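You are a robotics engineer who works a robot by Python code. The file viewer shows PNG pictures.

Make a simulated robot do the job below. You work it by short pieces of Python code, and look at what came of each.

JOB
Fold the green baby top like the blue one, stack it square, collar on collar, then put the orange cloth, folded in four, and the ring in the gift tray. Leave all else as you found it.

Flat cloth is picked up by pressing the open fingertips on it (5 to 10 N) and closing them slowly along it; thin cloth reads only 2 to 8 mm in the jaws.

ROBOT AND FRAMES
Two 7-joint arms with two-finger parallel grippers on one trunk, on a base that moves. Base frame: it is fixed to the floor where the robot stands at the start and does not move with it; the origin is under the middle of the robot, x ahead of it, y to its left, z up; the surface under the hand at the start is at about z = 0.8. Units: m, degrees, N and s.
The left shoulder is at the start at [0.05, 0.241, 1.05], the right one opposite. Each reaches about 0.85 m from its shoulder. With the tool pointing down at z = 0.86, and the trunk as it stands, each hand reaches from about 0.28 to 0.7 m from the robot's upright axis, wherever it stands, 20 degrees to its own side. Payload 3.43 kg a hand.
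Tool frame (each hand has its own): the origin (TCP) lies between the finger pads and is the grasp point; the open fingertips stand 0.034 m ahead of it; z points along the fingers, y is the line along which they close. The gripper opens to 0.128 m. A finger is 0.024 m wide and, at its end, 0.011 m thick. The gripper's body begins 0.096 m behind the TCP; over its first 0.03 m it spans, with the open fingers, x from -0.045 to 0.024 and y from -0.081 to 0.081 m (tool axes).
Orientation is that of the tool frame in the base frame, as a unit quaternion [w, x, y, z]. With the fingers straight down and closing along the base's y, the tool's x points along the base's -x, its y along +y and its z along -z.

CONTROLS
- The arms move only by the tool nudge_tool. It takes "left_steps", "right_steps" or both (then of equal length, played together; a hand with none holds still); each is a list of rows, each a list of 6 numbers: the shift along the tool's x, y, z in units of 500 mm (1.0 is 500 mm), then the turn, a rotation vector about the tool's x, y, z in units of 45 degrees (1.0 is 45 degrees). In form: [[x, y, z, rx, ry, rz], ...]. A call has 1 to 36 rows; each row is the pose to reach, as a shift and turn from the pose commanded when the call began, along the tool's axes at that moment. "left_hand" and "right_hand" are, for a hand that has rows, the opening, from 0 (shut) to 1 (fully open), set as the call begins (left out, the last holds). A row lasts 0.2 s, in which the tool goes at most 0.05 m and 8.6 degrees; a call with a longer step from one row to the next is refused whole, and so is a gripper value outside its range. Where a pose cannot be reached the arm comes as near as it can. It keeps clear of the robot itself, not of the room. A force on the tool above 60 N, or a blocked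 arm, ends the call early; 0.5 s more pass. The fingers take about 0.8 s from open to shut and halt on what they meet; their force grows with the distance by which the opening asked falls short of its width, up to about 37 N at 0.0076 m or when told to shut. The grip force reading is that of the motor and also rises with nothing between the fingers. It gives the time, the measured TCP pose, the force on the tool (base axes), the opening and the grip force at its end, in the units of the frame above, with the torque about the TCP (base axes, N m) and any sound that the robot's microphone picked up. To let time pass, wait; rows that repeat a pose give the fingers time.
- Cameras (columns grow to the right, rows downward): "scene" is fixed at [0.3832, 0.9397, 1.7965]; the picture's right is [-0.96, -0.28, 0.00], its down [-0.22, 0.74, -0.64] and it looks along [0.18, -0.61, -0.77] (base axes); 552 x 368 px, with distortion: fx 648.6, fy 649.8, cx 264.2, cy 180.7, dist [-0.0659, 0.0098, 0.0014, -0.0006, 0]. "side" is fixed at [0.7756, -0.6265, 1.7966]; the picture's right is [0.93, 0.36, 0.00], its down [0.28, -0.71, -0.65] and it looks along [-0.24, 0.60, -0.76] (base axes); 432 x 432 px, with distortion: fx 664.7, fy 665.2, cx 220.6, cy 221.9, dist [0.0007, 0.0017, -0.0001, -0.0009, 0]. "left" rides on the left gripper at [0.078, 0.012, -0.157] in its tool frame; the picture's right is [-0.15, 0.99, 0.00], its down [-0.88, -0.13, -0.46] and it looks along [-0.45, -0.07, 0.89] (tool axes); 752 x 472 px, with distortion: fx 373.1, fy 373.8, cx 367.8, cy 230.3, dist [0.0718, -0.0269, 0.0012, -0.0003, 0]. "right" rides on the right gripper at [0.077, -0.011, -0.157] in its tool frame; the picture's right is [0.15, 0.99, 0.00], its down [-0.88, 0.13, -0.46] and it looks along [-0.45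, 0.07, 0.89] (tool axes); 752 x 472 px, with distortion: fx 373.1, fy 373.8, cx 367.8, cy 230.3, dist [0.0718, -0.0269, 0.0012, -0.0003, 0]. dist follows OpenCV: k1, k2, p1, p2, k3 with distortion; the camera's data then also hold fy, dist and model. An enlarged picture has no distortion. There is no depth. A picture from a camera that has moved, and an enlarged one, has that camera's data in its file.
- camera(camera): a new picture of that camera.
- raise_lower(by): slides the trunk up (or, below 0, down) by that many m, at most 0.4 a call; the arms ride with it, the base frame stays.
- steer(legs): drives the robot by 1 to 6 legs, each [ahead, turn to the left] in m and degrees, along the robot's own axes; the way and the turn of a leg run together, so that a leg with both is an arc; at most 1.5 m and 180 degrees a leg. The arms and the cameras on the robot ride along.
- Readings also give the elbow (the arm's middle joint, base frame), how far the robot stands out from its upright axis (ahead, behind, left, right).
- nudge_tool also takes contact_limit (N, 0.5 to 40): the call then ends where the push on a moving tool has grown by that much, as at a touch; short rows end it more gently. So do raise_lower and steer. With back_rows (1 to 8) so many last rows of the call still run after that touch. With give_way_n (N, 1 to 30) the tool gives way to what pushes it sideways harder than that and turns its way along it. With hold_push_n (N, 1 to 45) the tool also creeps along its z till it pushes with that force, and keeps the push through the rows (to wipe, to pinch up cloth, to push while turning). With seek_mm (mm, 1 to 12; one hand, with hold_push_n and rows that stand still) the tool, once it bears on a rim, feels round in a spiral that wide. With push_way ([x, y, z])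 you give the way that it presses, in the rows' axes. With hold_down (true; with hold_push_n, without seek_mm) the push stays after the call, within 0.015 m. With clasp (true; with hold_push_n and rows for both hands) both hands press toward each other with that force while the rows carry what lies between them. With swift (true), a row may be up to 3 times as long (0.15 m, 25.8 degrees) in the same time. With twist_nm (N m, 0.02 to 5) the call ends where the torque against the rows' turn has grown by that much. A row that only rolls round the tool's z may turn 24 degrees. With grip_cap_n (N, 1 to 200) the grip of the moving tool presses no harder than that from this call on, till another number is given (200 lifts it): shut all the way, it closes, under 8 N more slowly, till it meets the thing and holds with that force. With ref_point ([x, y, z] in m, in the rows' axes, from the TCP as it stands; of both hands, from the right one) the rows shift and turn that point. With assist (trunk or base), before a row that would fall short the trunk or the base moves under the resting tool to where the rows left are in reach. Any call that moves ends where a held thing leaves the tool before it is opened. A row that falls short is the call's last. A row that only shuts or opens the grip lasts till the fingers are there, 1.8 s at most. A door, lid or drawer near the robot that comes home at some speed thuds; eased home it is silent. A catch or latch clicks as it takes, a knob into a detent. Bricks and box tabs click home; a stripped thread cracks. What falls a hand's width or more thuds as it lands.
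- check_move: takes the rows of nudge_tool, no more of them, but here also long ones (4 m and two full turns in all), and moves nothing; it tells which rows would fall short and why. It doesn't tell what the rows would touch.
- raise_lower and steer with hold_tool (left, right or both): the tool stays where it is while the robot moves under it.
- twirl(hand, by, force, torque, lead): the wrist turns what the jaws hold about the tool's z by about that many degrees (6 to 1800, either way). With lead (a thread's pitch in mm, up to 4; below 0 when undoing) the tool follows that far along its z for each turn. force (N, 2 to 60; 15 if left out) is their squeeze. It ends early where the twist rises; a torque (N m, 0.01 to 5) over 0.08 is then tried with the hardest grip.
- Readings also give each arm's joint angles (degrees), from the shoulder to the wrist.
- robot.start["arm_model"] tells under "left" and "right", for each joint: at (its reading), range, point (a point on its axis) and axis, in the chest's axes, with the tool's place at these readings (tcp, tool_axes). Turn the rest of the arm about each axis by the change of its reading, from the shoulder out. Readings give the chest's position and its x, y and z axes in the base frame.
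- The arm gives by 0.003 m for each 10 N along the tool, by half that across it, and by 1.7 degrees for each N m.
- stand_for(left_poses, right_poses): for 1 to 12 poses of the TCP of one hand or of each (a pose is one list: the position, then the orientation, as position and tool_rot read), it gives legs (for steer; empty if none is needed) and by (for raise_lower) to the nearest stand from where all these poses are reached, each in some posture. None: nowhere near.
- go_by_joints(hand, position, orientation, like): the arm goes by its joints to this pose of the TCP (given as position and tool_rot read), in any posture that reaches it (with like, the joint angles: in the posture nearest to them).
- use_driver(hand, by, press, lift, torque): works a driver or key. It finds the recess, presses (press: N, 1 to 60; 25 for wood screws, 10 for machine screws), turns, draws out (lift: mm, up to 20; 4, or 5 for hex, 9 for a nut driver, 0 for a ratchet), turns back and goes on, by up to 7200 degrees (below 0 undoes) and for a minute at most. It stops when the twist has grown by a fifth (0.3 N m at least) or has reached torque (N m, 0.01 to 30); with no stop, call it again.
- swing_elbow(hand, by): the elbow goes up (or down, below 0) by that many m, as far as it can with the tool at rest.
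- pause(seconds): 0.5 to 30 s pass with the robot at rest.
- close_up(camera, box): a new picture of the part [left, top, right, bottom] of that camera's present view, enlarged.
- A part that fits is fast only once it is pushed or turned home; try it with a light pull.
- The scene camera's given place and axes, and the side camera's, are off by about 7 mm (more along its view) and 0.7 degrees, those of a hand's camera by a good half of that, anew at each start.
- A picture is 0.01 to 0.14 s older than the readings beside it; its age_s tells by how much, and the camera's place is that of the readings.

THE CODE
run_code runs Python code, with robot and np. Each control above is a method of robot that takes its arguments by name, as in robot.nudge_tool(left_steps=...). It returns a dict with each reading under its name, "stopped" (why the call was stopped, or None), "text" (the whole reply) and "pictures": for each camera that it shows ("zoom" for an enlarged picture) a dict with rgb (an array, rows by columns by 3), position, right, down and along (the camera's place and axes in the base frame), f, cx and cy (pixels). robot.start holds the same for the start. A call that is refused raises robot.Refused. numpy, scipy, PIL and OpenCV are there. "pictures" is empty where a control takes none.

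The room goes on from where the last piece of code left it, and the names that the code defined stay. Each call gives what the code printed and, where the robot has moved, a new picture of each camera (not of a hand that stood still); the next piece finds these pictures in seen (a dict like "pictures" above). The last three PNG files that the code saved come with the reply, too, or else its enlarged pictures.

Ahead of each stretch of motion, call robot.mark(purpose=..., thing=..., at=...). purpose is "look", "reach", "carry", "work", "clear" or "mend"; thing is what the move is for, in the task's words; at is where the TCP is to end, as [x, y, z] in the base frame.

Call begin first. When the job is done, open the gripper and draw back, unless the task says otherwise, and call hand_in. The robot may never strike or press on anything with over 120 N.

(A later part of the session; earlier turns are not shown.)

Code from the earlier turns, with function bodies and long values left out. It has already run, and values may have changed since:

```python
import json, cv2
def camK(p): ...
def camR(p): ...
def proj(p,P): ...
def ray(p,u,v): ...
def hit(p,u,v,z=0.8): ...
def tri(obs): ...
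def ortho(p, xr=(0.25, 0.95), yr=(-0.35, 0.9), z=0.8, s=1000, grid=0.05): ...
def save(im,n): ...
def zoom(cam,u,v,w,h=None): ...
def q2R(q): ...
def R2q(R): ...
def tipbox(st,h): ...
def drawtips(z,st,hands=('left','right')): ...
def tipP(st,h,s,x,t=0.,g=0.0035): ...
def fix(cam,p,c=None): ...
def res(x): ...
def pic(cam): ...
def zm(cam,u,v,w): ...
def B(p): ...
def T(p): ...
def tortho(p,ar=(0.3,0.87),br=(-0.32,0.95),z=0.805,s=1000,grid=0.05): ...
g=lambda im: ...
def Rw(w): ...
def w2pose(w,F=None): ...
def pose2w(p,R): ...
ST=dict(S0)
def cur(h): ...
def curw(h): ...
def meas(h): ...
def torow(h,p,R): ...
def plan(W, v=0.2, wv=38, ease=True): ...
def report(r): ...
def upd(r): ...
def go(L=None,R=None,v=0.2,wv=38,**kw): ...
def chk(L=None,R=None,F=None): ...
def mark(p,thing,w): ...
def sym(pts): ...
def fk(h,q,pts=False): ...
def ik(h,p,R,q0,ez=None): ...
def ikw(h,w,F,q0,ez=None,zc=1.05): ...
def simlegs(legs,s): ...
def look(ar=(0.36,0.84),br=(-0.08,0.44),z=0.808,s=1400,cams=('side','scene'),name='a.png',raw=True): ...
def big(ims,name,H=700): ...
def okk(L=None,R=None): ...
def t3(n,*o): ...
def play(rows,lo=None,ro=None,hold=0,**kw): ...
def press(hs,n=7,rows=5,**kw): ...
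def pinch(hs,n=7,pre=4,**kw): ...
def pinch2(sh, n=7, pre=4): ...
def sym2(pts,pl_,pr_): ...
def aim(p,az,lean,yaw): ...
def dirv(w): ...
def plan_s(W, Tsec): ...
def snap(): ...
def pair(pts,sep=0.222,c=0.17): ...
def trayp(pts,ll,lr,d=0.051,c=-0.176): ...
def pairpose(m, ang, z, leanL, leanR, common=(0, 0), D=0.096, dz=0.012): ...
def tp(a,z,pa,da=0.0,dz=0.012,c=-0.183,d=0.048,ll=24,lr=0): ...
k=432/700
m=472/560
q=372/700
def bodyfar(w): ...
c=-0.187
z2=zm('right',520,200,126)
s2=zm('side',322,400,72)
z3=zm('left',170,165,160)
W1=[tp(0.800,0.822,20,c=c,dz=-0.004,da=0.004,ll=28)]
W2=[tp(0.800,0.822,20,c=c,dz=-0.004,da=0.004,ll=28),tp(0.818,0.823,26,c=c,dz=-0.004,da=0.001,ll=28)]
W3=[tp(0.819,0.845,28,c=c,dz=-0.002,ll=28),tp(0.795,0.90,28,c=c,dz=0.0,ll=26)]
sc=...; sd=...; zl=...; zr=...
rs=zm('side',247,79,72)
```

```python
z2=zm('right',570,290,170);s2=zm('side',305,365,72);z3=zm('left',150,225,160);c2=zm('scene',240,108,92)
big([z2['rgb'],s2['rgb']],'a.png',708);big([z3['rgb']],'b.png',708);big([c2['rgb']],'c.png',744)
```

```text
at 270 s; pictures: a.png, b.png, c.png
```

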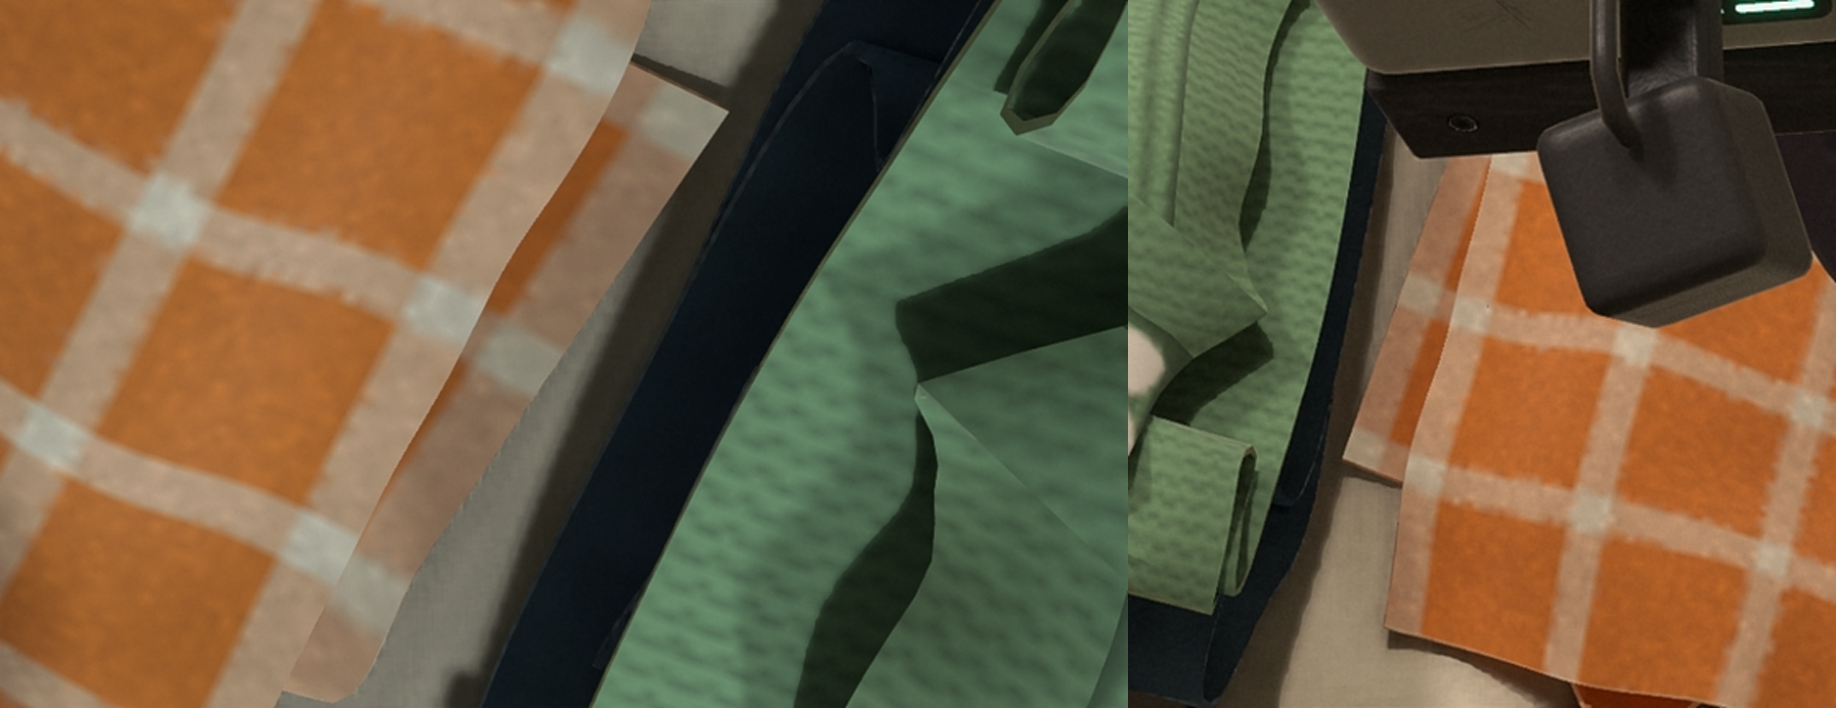

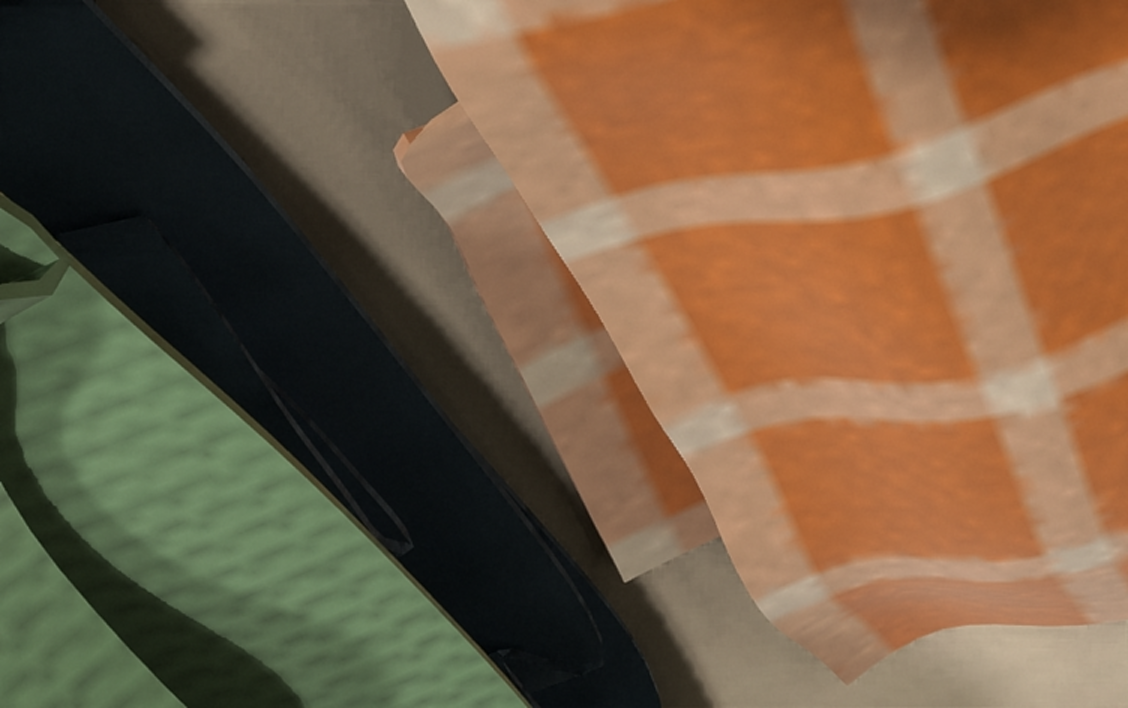

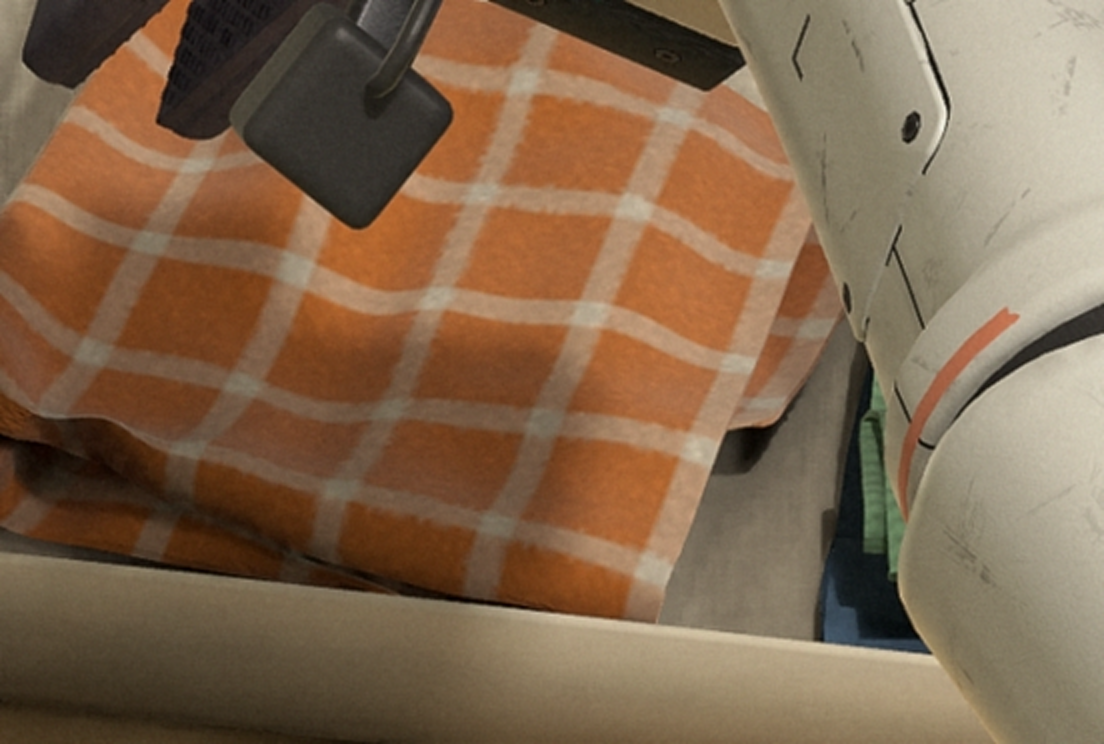

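```python
u=2/3;v=432/708
im=cv2.resize(s2['rgb'],(864,864),interpolation=cv2.INTER_CUBIC).copy()
for (x,y) in ((815,272),(905,142),(700,460),(738,185),(640,425)):
    print((x,y),[np.round(T(hit(z2,x*u,y*u,z)),4).tolist() for z in (0.81,0.83,0.84)])
    for z in np.arange(0.805,0.851,0.005):
        q_=proj(s2,hit(z2,x*u,y*u,z)[None])[0]*2
        cv2.circle(im,(int(q_[0]),int(q_[1])),3,(255,0,0) if abs(z-0.83)<1e-4 else (255,255,0),-1)
save(im,'a.png')
t3('third corner',(z2,727*u,111*u),(s2,214*v,458*v),(z3,625*u,581*u))
t3('top edge at third',(z2,630*u,65*u),(s2,273*v,480*v))
t3('third stripe edge',(z2,550*u,372*u),(s2,272*v,286*v),(z3,530*u,390*u))
t3('top stripe edge',(z2,473*u,335*u),(s2,322*v,312*v),(z3,672*u,448*u))
t3('pleat',(z2,345*u,700*u),(z3,398*u,148*u))
t3('collar tip',(z2,920*u,383*u),(s2,138*v,312*v))
t3('sleeve roll',(z2,1020*u,135*u),(s2,125*v,447*v))
for nm,a_,b_ in (('x1',(90,350),(505,108)),('x2',(150,243),(499,172)),('x3',(240,385),(420,120)),('x4',(400,410),(308,137)),('x5',(437,300),(315,220)),('x6',(587,315),(217,258)),('x7',(545,422),(183,160))):
    t3(nm,(c2,a_[0]/2,a_[1]/2),(zl,b_[0]*m,b_[1]*m))
```

```text
(815, 272) [[0.6584, -0.2014, 0.81], [0.6625, -0.2101, 0.83], [0.6645, -0.2144, 0.84]]
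(905, 142) [[0.6567, -0.2169, 0.81], [0.6609, -0.2244, 0.83], [0.663, -0.2281, 0.84]]
(700, 460) [[0.6599, -0.1778, 0.81], [0.6638, -0.1882, 0.83], [0.6658, -0.1934, 0.84]]
(738, 185) [[0.6676, -0.2075, 0.81], [0.6709, -0.2157, 0.83], [0.6726, -0.2198, 0.84]]
(640, 425) [[0.666, -0.1791, 0.81], [0.6695, -0.1895, 0.83], [0.6713, -0.1947, 0.84]]
third corner [ 0.6713 -0.2133  0.8079] [0.0006, 0.0015, 0.001]
top edge at third [ 0.6822 -0.2201  0.8194] [0.0009, 0.0009]
third stripe edge [ 0.676  -0.1813  0.8108] [0.0006, 0.0012, 0.0008]
top stripe edge [ 0.6847 -0.1874  0.8188] [0.0008, 0.0015, 0.0009]
pleat [ 0.6813 -0.1417  0.8217] [0.0003, 0.0003]
collar tip [ 0.6568 -0.2133  0.8517] [0.0001, 0.0001]
sleeve roll [ 0.6585 -0.2353  0.8487] [0.0006, 0.0006]
x1 [ 0.791  -0.0873  0.8738] [0.0019, 0.0019]
x2 [ 0.775  -0.0783  0.9071] [0.0035, 0.0035]
x3 [ 0.765  -0.076   0.8824] [0.0019, 0.0019]
x4 [ 0.7407 -0.0751  0.8797] [0.0053, 0.0053]
x5 [ 0.7337 -0.0769  0.9029] [0.0055, 0.0055]
x6 [ 0.7154 -0.1051  0.8713] [0.0083, 0.0083]
x7 [ 0.7178 -0.0787  0.8731] [0.0072, 0.0072]
at 270 s; pictures: a.png
```

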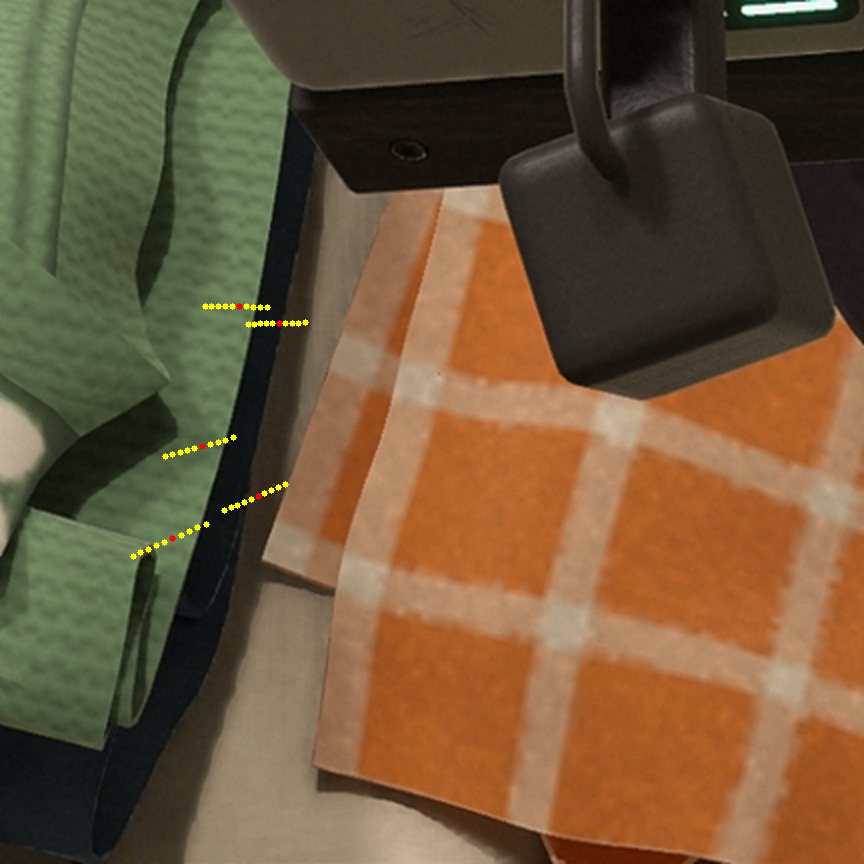

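```python
g=432/700
for z in (0.808,0.81):
    L_=T(hit(rs,208*g,350*g,z));R_=T(hit(rs,497*g,372*g,z));print(z,L_,R_,(L_+R_)/2,np.linalg.norm(L_-R_))
    L2=T(hit(rs,261*g,357*g,z));R2=T(hit(rs,445*g,365*g,z));print('inner',np.linalg.norm(L2-R2),(L2+R2)/2)
print({k_:v_ for k_,v_ in ST.items() if 'elbow' in k_ or 'stands' in k_})
```

```text
0.808 [0.4131 0.5164 0.808 ] [0.4834 0.5241 0.808 ] [0.4483 0.5202 0.808 ] 0.0707322523192264
inner 0.04487325918968557 [0.4484 0.5203 0.808 ]
0.81 [0.4137 0.5138 0.81  ] [0.4838 0.5216 0.81  ] [0.4487 0.5177 0.81  ] 0.07058920082381998
inner 0.04478250586824656 [0.4489 0.5177 0.81  ]
{'left_elbow': [0.486, 0.31, 1.101], 'right_elbow': [0.409, -0.227, 1.101], 'stands out': [0.75, 0.28, 0.3, 0.43]}
at 270 s; pictures: none, as the robot has not moved
```

```python
RC=np.array([0.4484,0.5196,0.8085]);PL=np.array([0.770,-0.155,0.828])
def okq(L=None,R=None):
    t=robot.check_move(**{h+'_steps':[torow(h,*w2pose(w)) for w in l] for h,l in(('left',L),('right',R)) if l is not None})['text'];return t[:230]
up=np.array([0,0,0.1])
for lam in (14,18,22,26):
    print('place',lam,okq([aim(PL+up*0.8,-45,lam,-45),aim(PL,-45,lam,-45)]))
for lam in (18,22,26):
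  for az in (-45,-20,0,20):
    print('pick',lam,az,okq([aim([0.62,0.1,0.97],-40,lam,-45),aim(RC+up,az,lam,az),aim(RC,az,lam,az)]))
```

```text
place 14 left hand would fall short: row 1, 2 (row 1: the arm would meet the robot's body; short by 0.026 m and 40.0 degrees; no clear posture reaches the last pose from here; it does with the base 0.2 m ahead and 0.0 to the left; with ass
place 18 left hand would fall short: row 1, 2 (row 1: the arm would meet the robot's body; short by 0.024 m and 37.0 degrees; no clear posture reaches the last pose from here; it does with the base 0.2 m ahead and 0.0 to the left; it does 
place 22 left hand would fall short: row 1, 2 (row 1: the arm would meet the robot's body; short by 0.022 m and 33.0 degrees; no clear posture reaches the last pose from here; it does with the base 0.1 m ahead and 0.0 to the left; it does 
place 26 left hand would fall short: row 1, 2 (row 1: the arm would meet the robot's body; short by 0.018 m and 28.0 degrees; no clear posture reaches the last pose from here; it does with the base 0.1 m ahead and 0.0 to the left; it does 
pick 18 -45 every row is in reach
pick 18 -20 left hand would fall short: row 2, 3 (row 2: joint 4 at its end (1 is at the shoulder); short by 0.114 m and 6.0 degrees; the last pose is in reach with the trunk moved by -0.1 m; with assist the robot looks for a place from which
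pick 18 0 left hand would fall short: row 2, 3 (row 2: joint 4 at its end (1 is at the shoulder); short by 0.159 m and 16.0 degrees; the last pose is in reach with the trunk moved by -0.15 m; with assist the robot looks for a place from whi
pick 18 20 left hand would fall short: row 2, 3 (row 2: joint 4 at its end (1 is at the shoulder); short by 0.169 m and 25.0 degrees; the last pose is in reach with the trunk moved by -0.15 m; with assist the robot looks for a place from whi
pick 22 -45 every row is in reach
pick 22 -20 left hand would fall short: row 2, 3 (row 2: joint 4 at its end (1 is at the shoulder); short by 0.183 m and 10.0 degrees; the last pose is in reach with the trunk moved by -0.1 m; with assist the robot looks for a place from whic
pick 22 0 left hand would fall short: row 2, 3 (row 2: joint 4 at its end (1 is at the shoulder); short by 0.204 m and 20.0 degrees; the last pose is in reach with the trunk moved by -0.15 m; with assist the robot looks for a place from whi
pick 22 20 left hand would fall short: row 2, 3 (row 2: joint 4 at its end (1 is at the shoulder); short by 0.207 m and 30.0 degrees; the last pose is in reach with the trunk moved by -0.2 m; with assist the robot looks for a place from whic
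pick 26 -45 every row is in reach
pick 26 -20 left hand would fall short: row 2, 3 (row 2: joint 4 at its end (1 is at the shoulder); short by 0.228 m and 13.0 degrees; the last pose is in reach with the trunk moved by -0.1 m; with assist the robot looks for a place from whic
pick 26 0 left hand would fall short: row 2, 3 (row 2: joint 4 at its end (1 is at the shoulder); short by 0.237 m and 23.0 degrees; the last pose is in reach with the trunk moved by -0.2 m; with assist the robot looks for a place from whic
pick 26 20 left hand would fall short: row 2, 3 (row 2: joint 4 at its end (1 is at the shoulder); short by 0.236 m and 34.0 degrees; the last pose is in reach with the trunk moved by -0.2 m; with assist the robot looks for a place from whic
at 270 s; pictures: scene, side
```

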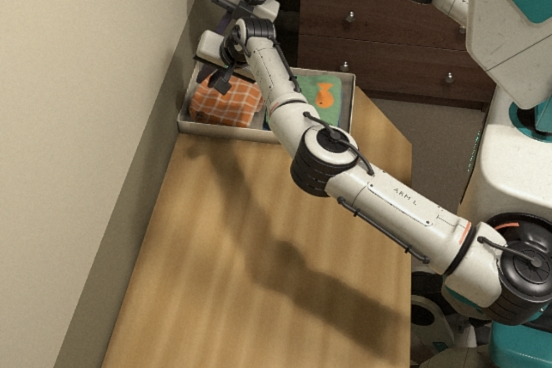

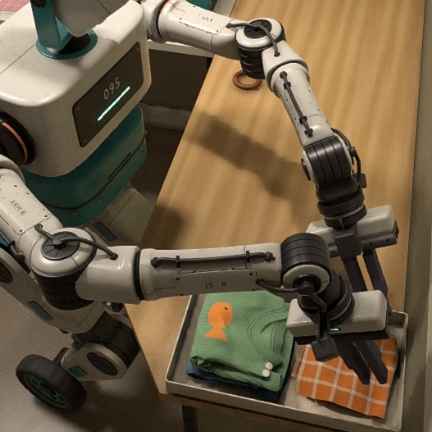

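```python
RH=[0.46,-0.27,1.0,20,0,0]
print('right',okq(None,[[0.72,-0.25,0.98,75,20,0],RH]))
for lam in (12,16,20,24):
  for az in (-45,-60):
    Lq=[aim([0.66,-0.02,0.97],-45,30,-70),aim(RC+up,az,lam,az),aim(RC,az,lam,az),aim(RC+up,az,lam,az),aim([0.66,0.1,0.94],-45,lam,-45),aim(PL+up*0.7,-45,lam,-45),aim(PL,-45,lam,-45)]
    print(lam,az,okq(Lq,[[0.72,-0.25,0.98,75,20,0]]+[RH]*6))
```

```text
right every row is in reach
12 -45 left hand would fall short: row 6, 7 (row 6: the arm is stretched; short by 0.103 m and 0.0 degrees; no clear posture reaches the last pose from here; it does with the base 0.2 m ahead and 0.0 to the left; with assist the robot lo
12 -60 left hand would fall short: row 6, 7 (row 6: the arm is stretched; short by 0.103 m and 0.0 degrees; no clear posture reaches the last pose from here; it does with the base 0.2 m ahead and 0.0 to the left; with assist the robot lo
16 -45 left hand would fall short: row 6, 7 (row 6: the arm is stretched; short by 0.081 m and 0.0 degrees; no clear posture reaches the last pose from here; it does with the base 0.2 m ahead and 0.0 to the left; it does with the tool tu
16 -60 left hand would fall short: row 6, 7 (row 6: the arm is stretched; short by 0.081 m and 0.0 degrees; no clear posture reaches the last pose from here; it does with the base 0.2 m ahead and 0.0 to the left; it does with the tool tu
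20 -45 left hand would fall short: row 6, 7 (row 6: the arm would meet the robot's body; short by 0.06 m and 0.0 degrees; no clear posture reaches the last pose from here; it does with the base 0.1 m ahead and 0.0 to the left; it does wi
20 -60 left hand would fall short: row 6, 7 (row 6: the arm would meet the robot's body; short by 0.06 m and 0.0 degrees; no clear posture reaches the last pose from here; it does with the base 0.1 m ahead and 0.0 to the left; it does wi
24 -45 left hand would fall short: row 6, 7 (row 6: the arm would meet the robot's body; short by 0.041 m and 0.0 degrees; no clear posture reaches the last pose from here; it does with the base 0.1 m ahead and 0.0 to the left; it does w
24 -60 left hand would fall short: row 6, 7 (row 6: the arm would meet the robot's body; short by 0.041 m and 0.0 degrees; no clear posture reaches the last pose from here; it does with the base 0.1 m ahead and 0.0 to the left; it does w
at 270 s; pictures: scene, side
```

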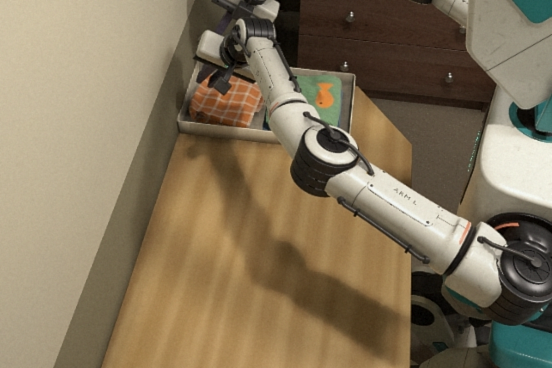

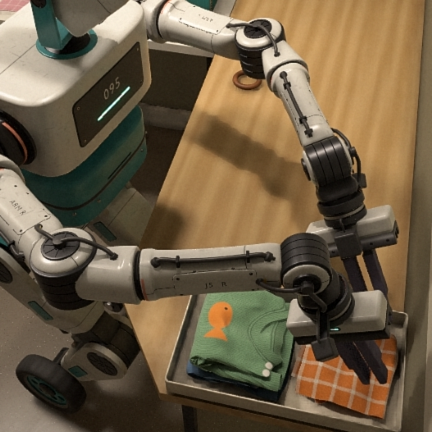

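```python
PL=np.array([0.764,-0.158,0.828])
for lp in (32,34,36):
  for az in (-50,-70):
    Lq=[aim([0.66,0.02,0.96],-50,30,-70),aim([0.49,0.42,0.93],az,23,az),aim(RC+up*0.6,az,22,az),aim(RC,az,22,az),aim(RC+up*0.7,az,22,az),aim([0.64,0.15,0.91],-48,27,-48),aim(PL+up*0.55,-45,lp,-45),aim(PL,-45,lp,-45)]
    print(lp,az,okq(Lq,[[0.70,-0.25,0.98,70,18,0]]+[RH]*7))
F0=(0.14,0.152,-14.4)
for az in (-50,-70,-90):
    print(az,ikw('left',aim(RC,az,22,az),F0,[100,-8,-98,43,87,-56,-21],1.1))
print(ikw('right',RH,F0,[100,27,-93,54,90,-69,-76],1.1))
print([ (j['range']) for j in robot.start['arm_model']['left']['joints']] if 'joints' in robot.start['arm_model']['left'] else robot.start['arm_model']['left'].keys())
```

```text
32 -50 every row is in reach
32 -70 every row is in reach
34 -50 every row is in reach
34 -70 every row is in reach
36 -50 every row is in reach
36 -70 every row is in reach
-50 (array([ 33.6601, 147.    , -73.3692, 136.4239, 142.6982, -34.9481, -71.3598]), np.float64(0.002339189794248027))
-70 (array([  17.6116,  147.    ,  -67.8345,  130.2963,  164.    ,  -38.5971, -107.7388]), np.float64(0.0004104771950618994))
-90 (array([  11.2519,  144.3722,  -61.6763,  124.9259,  164.    ,  -45.8809, -123.29  ]), np.float64(0.0007982361736540342))
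(array([ 160.1104,   45.3135, -147.    ,   96.6773,  131.6651,  -90.2032,   -6.8133]), np.float64(0.0007436743846079792))
dict_keys(['at', 'range', 'point', 'axis', 'slides', 'tcp', 'tool_axes'])
at 270 s; pictures: scene, side
```

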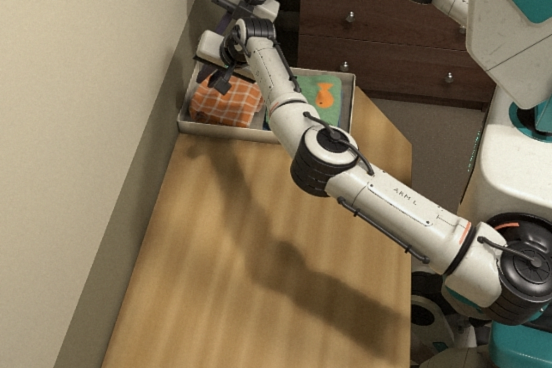

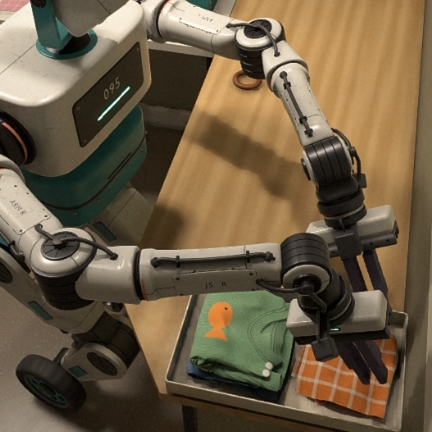

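```python
AZ=-62;LAM=21
hv=np.array([np.cos(np.radians(AZ)),np.sin(np.radians(AZ)),0])
G=aim(RC+hv*0.005+[0,0,-0.0005],AZ,LAM,AZ)
HOV=list(G);HOV[:3]=np.array(G[:3])-dirv(G)*0.055
RH=[0.50,-0.34,0.98,55,8,-4]
Lw=[[0.735,-0.07,0.945,-82,24,-24],aim([0.56,0.28,0.95],-58,26,-66),aim([0.455,0.50,0.905],AZ,22,AZ),HOV]
Rw_=[[0.74,-0.255,0.95,85,23,0],[0.56,-0.32,0.985,62,11,-3],RH,RH]
rows=plan({'left':Lw,'right':Rw_},0.2,36);print(len(rows['left']))
if okk(rows['left'],rows['right']):
    mark('reach','ring',G)
    play(rows,lo=0.10,ro=0.09)
    print({k_:v_ for k_,v_ in ST.items() if 'elbow' in k_})
    sc=zm('scene',265,100,200);sd=zm('side',290,360,250)
    big([sc['rgb'],sd['rgb']],'a.png',700)
```

```text
22
every row is in reach
t=274.6 stop=None
 left w=[0.44, 0.531, 0.86, -62.008, 9.957, -18.686] F=[-1.5, -0.5, -0.1] open=0.1003 g=0.0 j=[105, 135, -82, 131, 111, -98, -47]
 right w=[0.501, -0.339, 0.98, 55.068, 7.802, -3.869] F=[0.6, 0.7, -0.3] open=0.0896 g=0.0 j=[120, 64, -94, 93, 99, -106, -39] 
  left joints allow a turn about the tool's z of: [130.0, -240.0] | right joints allow a turn about the tool's z of: [210.0, -130.0]
{'left_elbow': [0.023, 0.659, 1.001], 'right_elbow': [0.249, -0.356, 1.129]}
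at 275 s; pictures: scene, right, left, side, a.png
```

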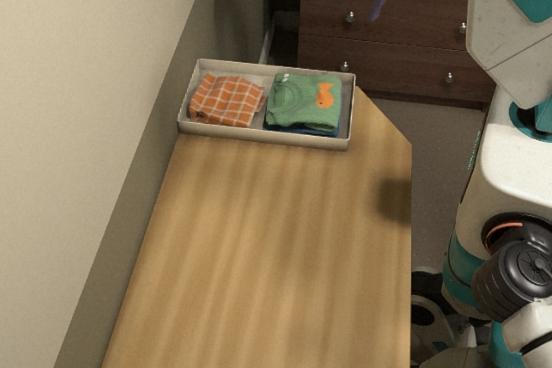

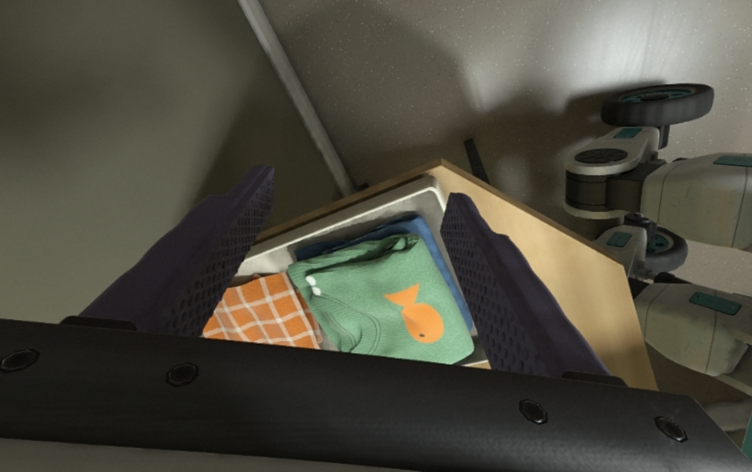

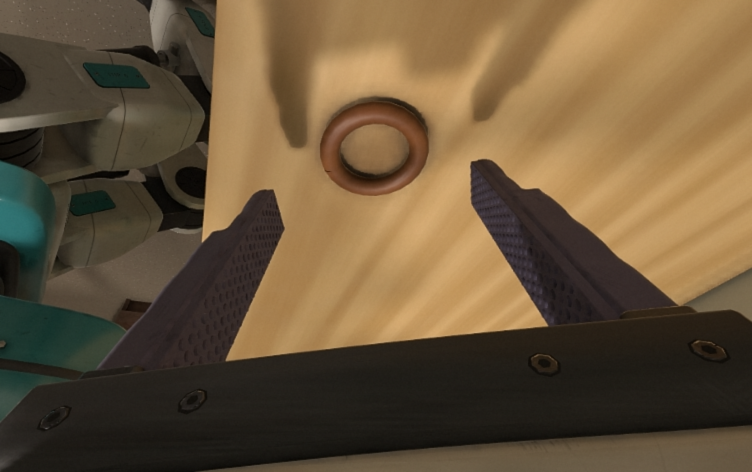

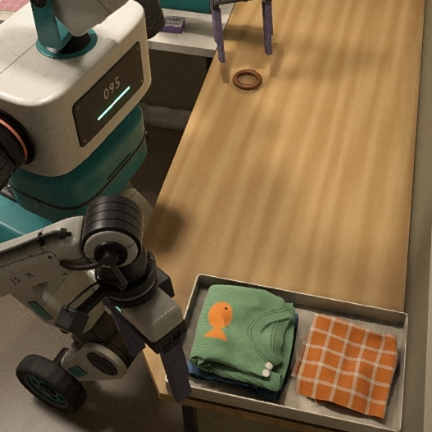

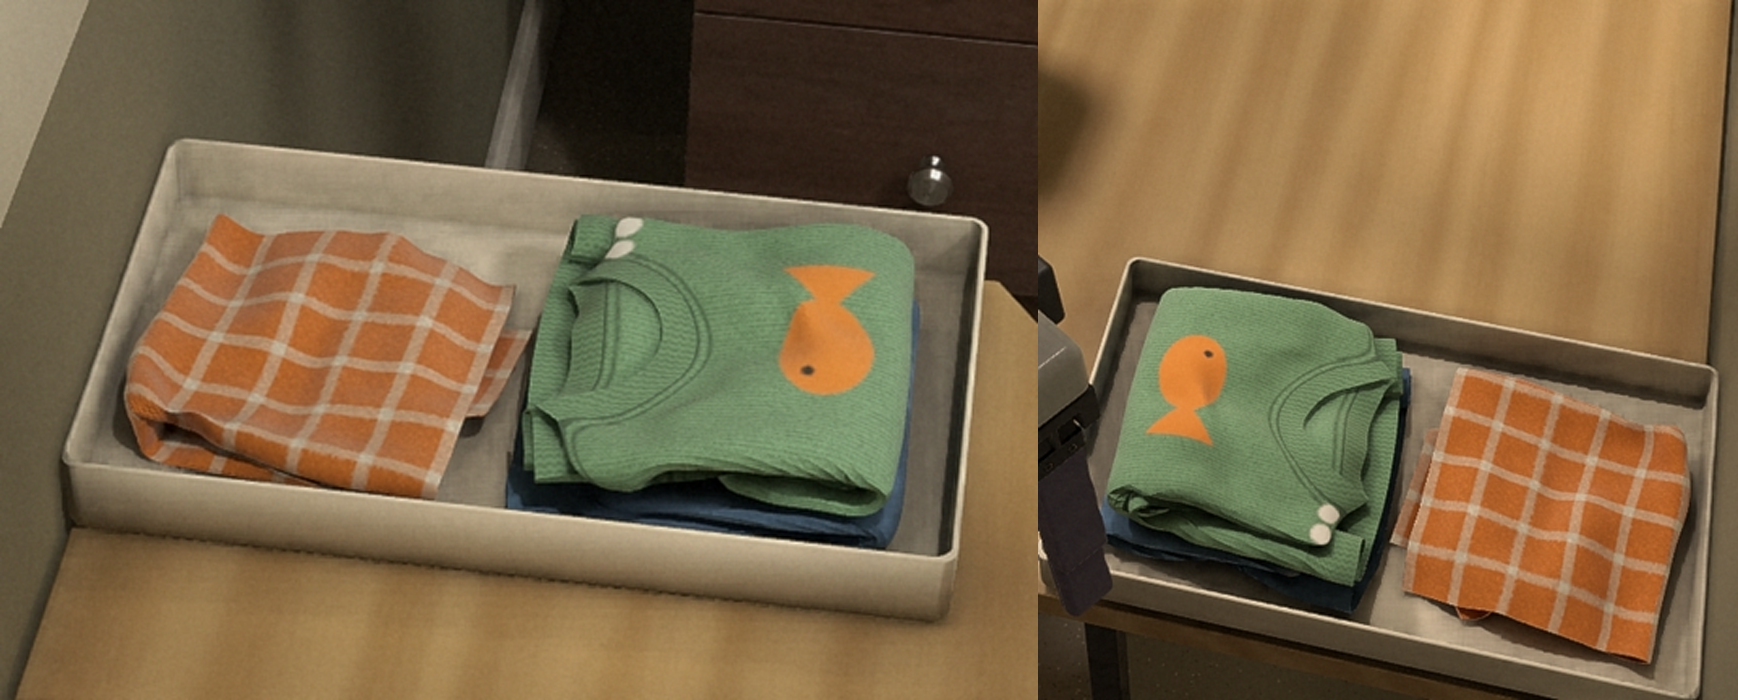

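```python
zl=zm('left',375,146,200);st=zm('side',110,60,220);s3=zm('side',348,368,120);c3=zm('scene',228,100,100)
big([zl['rgb'],st['rgb']],'a.png',708);big([c3['rgb'],s3['rgb']],'b.png',744)
s0=robot.start['pictures']['side']['rgb'];save(cv2.resize(s0[:130,:260],None,fx=5,fy=5,interpolation=cv2.INTER_CUBIC),'c.png')
```

```text
at 275 s; pictures: a.png, b.png, c.png
```

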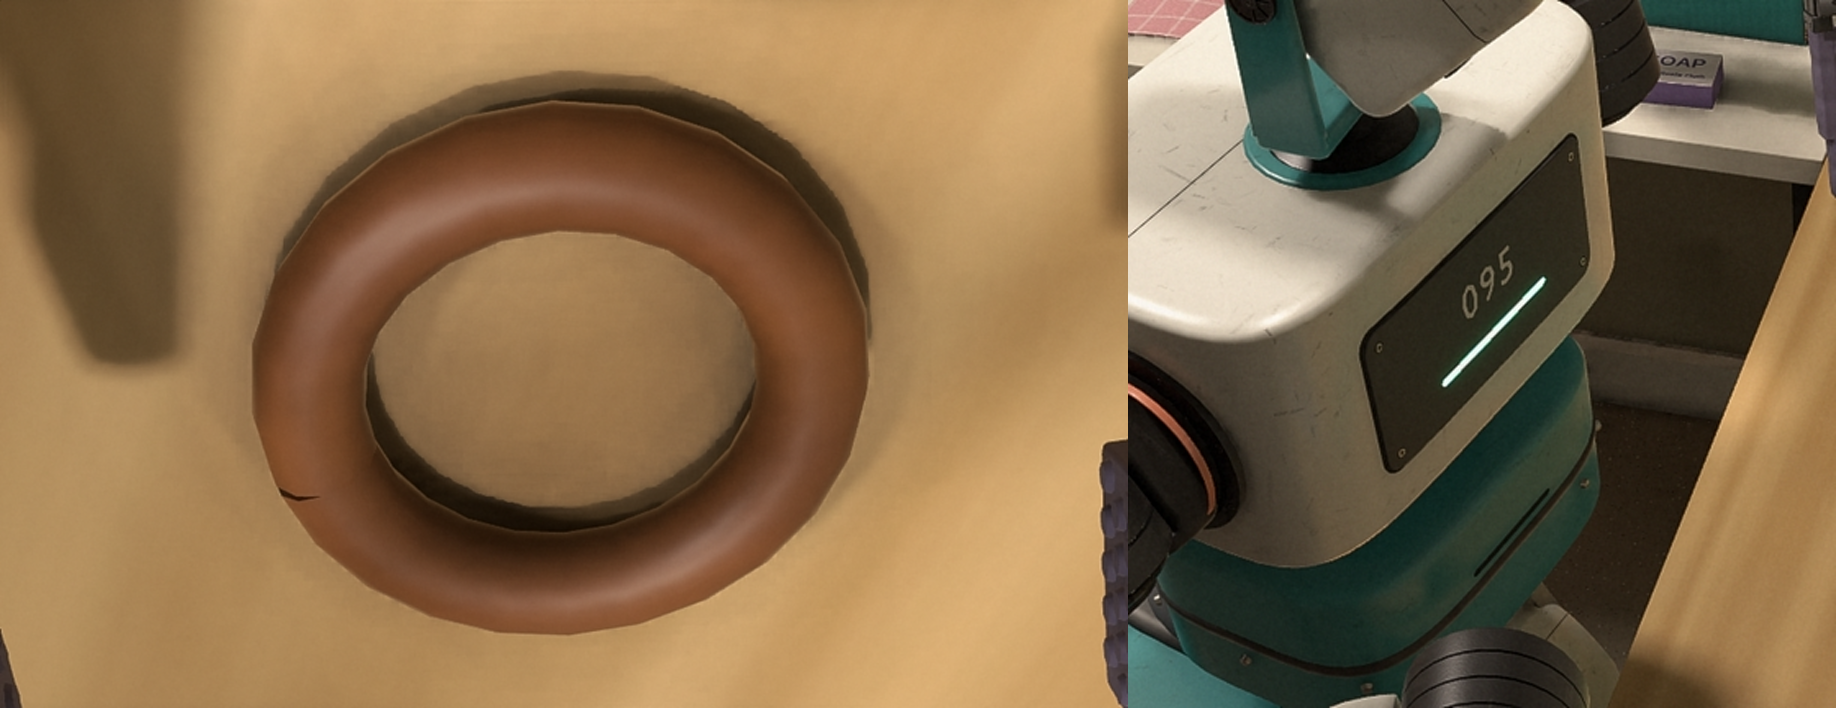

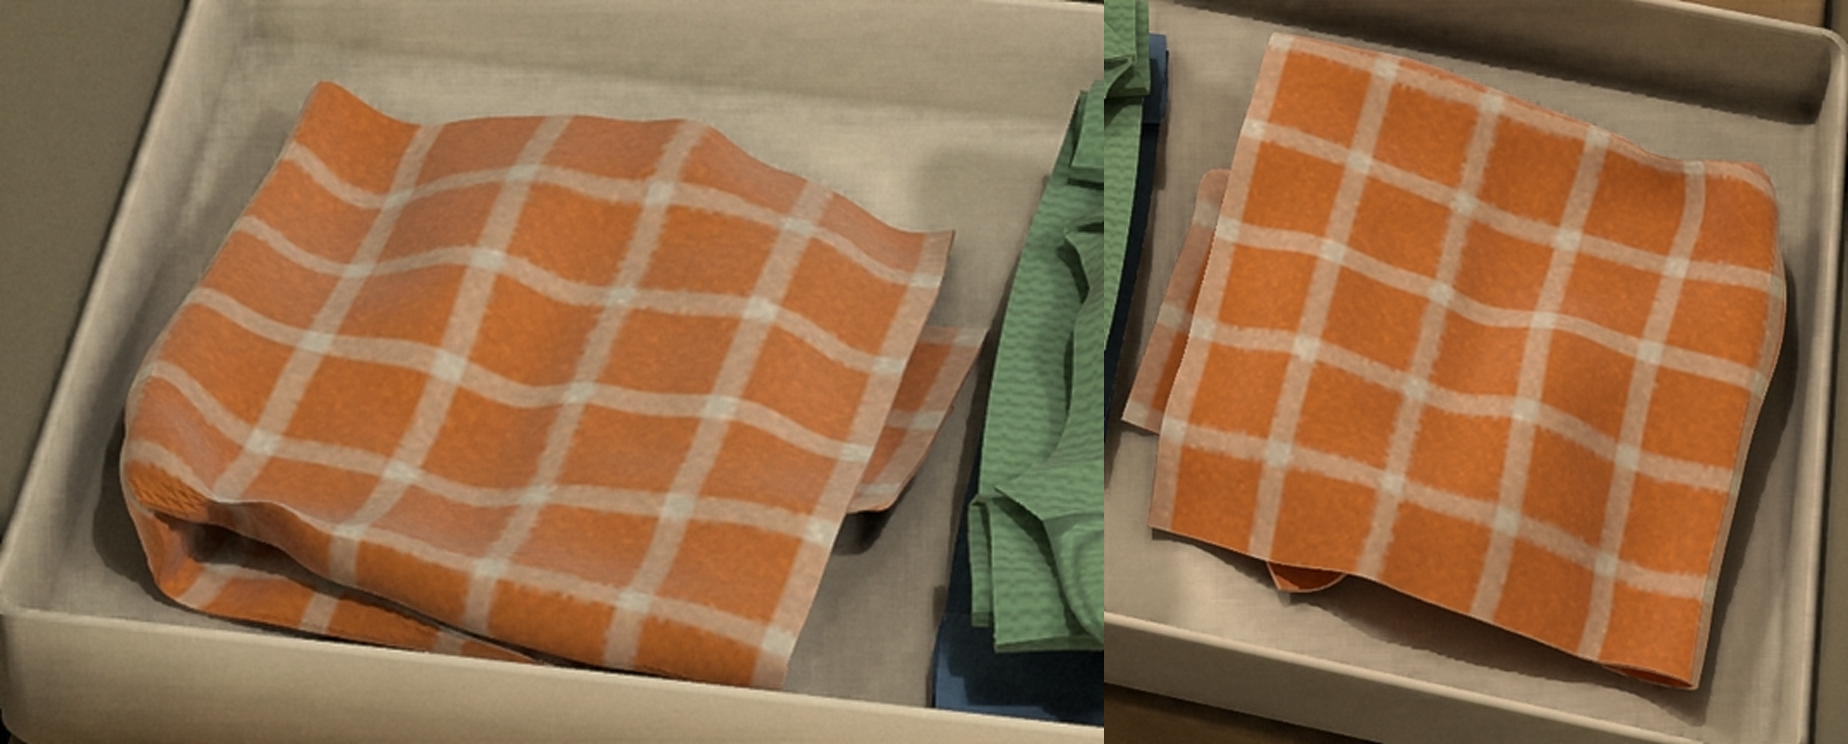

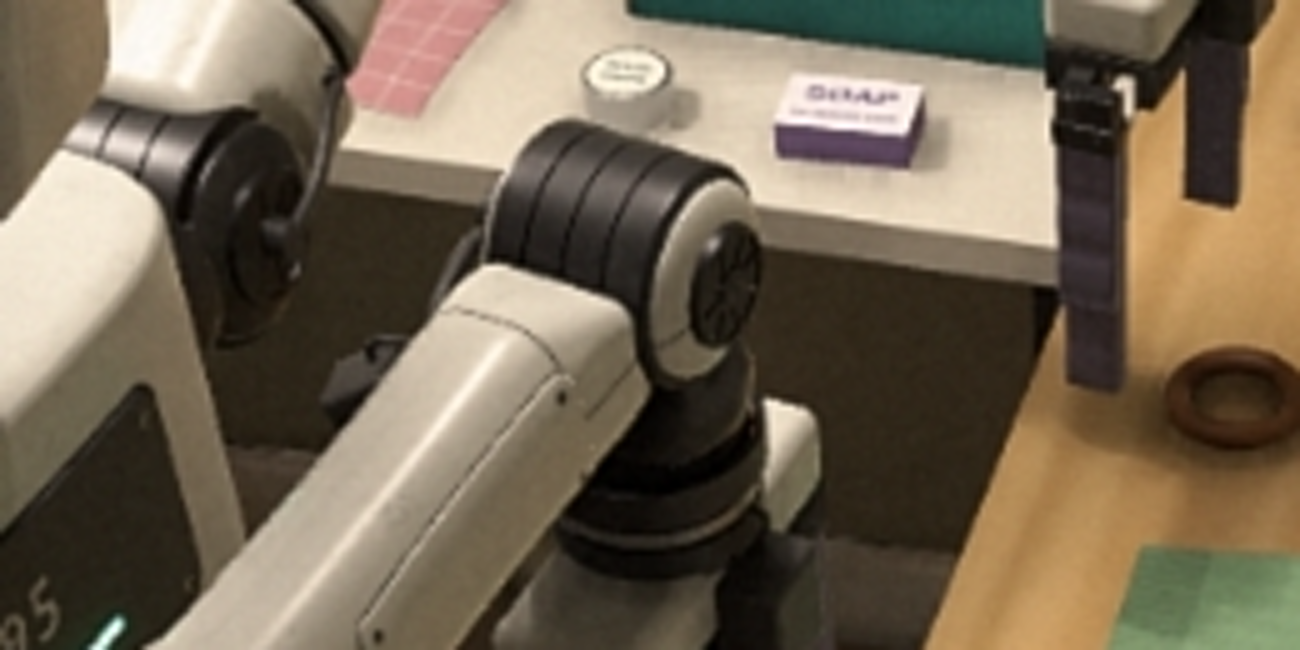

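```python
pts=[(253,380),(300,230),(430,125),(560,100),(720,135),(835,240),(868,360),(830,490),(700,600),(560,634),(400,597),(285,498)]
for z in (0.8085,):
    P=np.array([T(hit(zl,x*u,y*u,z))[:2] for x,y in pts]);A=np.c_[2*P,np.ones(len(P))];s_=np.linalg.lstsq(A,(P**2).sum(1),rcond=None)[0]
    print(s_[:2],np.sqrt(s_[2]+s_[0]**2+s_[1]**2));RCm=s_[:2]
w_=432/744
for a_,b_ in (((262,442),(1678,268)),((317,342),(1650,350)),((357,270),(1627,455)),((397,198),(1603,566)),((402,470),(1568,238)),((448,367),(1545,322)),((487,258),(1527,410)),((525,173),(1508,522)),((533,495),(1464,203)),((580,393),(1441,291)),((620,296),(1416,388)),((660,190),(1392,483)),((680,506),(1360,161)),((720,407),(1331,251)),((762,308),(1306,347)),((797,225),(1278,453)),((148,368),(1772,278)),((222,492),(1695,170))):
    t3('',(c3,a_[0]/2,a_[1]/2),(s3,(b_[0]-1104)*w_,b_[1]*w_))
```

```text
[0.4474 0.5238] 0.03654762041033376
 [ 0.809  -0.1431  0.8215] [0.0009, 0.0009]
 [ 0.8034 -0.1707  0.8241] [0.0009, 0.0009]
 [ 0.8011 -0.199   0.8186] [0.0006, 0.0006]
 [ 0.7987 -0.2283  0.8129] [0.0003, 0.0003]
 [ 0.7799 -0.1401  0.8205] [0.0008, 0.0008]
 [ 0.776  -0.1682  0.8232] [0.0008, 0.0008]
 [ 0.7735 -0.197   0.8272] [0.0009, 0.0009]
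 [ 0.7719 -0.2275  0.8238] [0.0012, 0.0012]
 [ 0.7521 -0.1361  0.8212] [0.0002, 0.0002]
 [ 0.7485 -0.165   0.8227] [0.0007, 0.0007]
 [ 0.7455 -0.1946  0.8226] [0.0006, 0.0006]
 [ 0.7425 -0.2243  0.8256] [0.0006, 0.0006]
 [ 0.7225 -0.1325  0.8257] [0.0008, 0.0008]
 [ 0.7189 -0.1615  0.8259] [0.0003, 0.0003]
 [ 0.7158 -0.1914  0.8261] [0.0007, 0.0007]
 [ 0.7133 -0.2211  0.8226] [0.0004, 0.0004]
 [ 0.8318 -0.1479  0.8339] [0.0006, 0.0006]
 [ 0.8104 -0.118   0.8311] [0.0004, 0.0004]
at 275 s; pictures: none, as the robot has not moved
```

```python
RC=np.array([0.4477,0.523,0.808])
G=aim(RC+hv*0.0045,AZ,LAM,AZ)
rows=plan({'left':[G]},0.07,30)
if okk(rows['left']):
    play(rows,lo=0.095)
    r=upd(robot.nudge_tool(left_steps=[[0.]*6]*5,left_hand=0.0,grip_cap_n=16));report(r)
    print({k_:v_ for k_,v_ in ST.items() if 'elbow' in k_})
    zl=zm('left',372,180,240);sd=zm('side',247,72,72)
    big([zl['rgb'],sd['rgb']],'a.png',700)
```

```text
every row is in reach
t=276.0 stop=None
 left w=[0.45, 0.52, 0.808, -62.008, 9.811, -18.306] F=[0.3, 0.5, 1.3] open=0.0954 g=0.1 j=[105, 135, -93, 133, 103, -89, -48]
 right w=[0.501, -0.339, 0.981, 55.068, 7.847, -3.974] F=[0.5, 1.1, 0.0] open=0.0896 g=0.0 j=[120, 64, -94, 93, 99, -106, -39] 
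  left joints allow a turn about the tool's z of: [120.0, -260.0]
t=278.8 stop=None
 left w=[0.45, 0.519, 0.808, -61.955, 9.398, -18.279] F=[-1.0, 0.2, 1.1] open=0.0692 g=13.5 j=[105, 135, -93, 133, 103, -89, -48]
 right w=[0.501, -0.339, 0.98, 55.068, 7.847, -3.974] F=[0.6, 1.0, 0.1] open=0.0896 g=0.0 j=[120, 64, -94, 93, 99, -106, -39] 
  left_mean force: [-0.92, 0.17, 1.17] | right_mean force: [0.34, 1.24, 0.06] | left joints allow a turn about the tool's z of: [120.0, -260.0]
t=278.8 stop=None
 left w=[0.45, 0.519, 0.808, -61.955, 9.398, -18.279] F=[-1.0, 0.2, 1.1] open=0.0692 g=13.5 j=[105, 135, -93, 133, 103, -89, -48]
 right w=[0.501, -0.339, 0.98, 55.068, 7.847, -3.974] F=[0.6, 1.0, 0.1] open=0.0896 g=0.0 j=[120, 64, -94, 93, 99, -106, -39] 
  left_mean force: [-0.92, 0.17, 1.17] | right_mean force: [0.34, 1.24, 0.06] | left joints allow a turn about the tool's z of: [120.0, -260.0]
{'left_elbow': [0.0219, 0.659, 0.999], 'right_elbow': [0.249, -0.356, 1.129]}
at 279 s; pictures: scene, left, side, a.png
```

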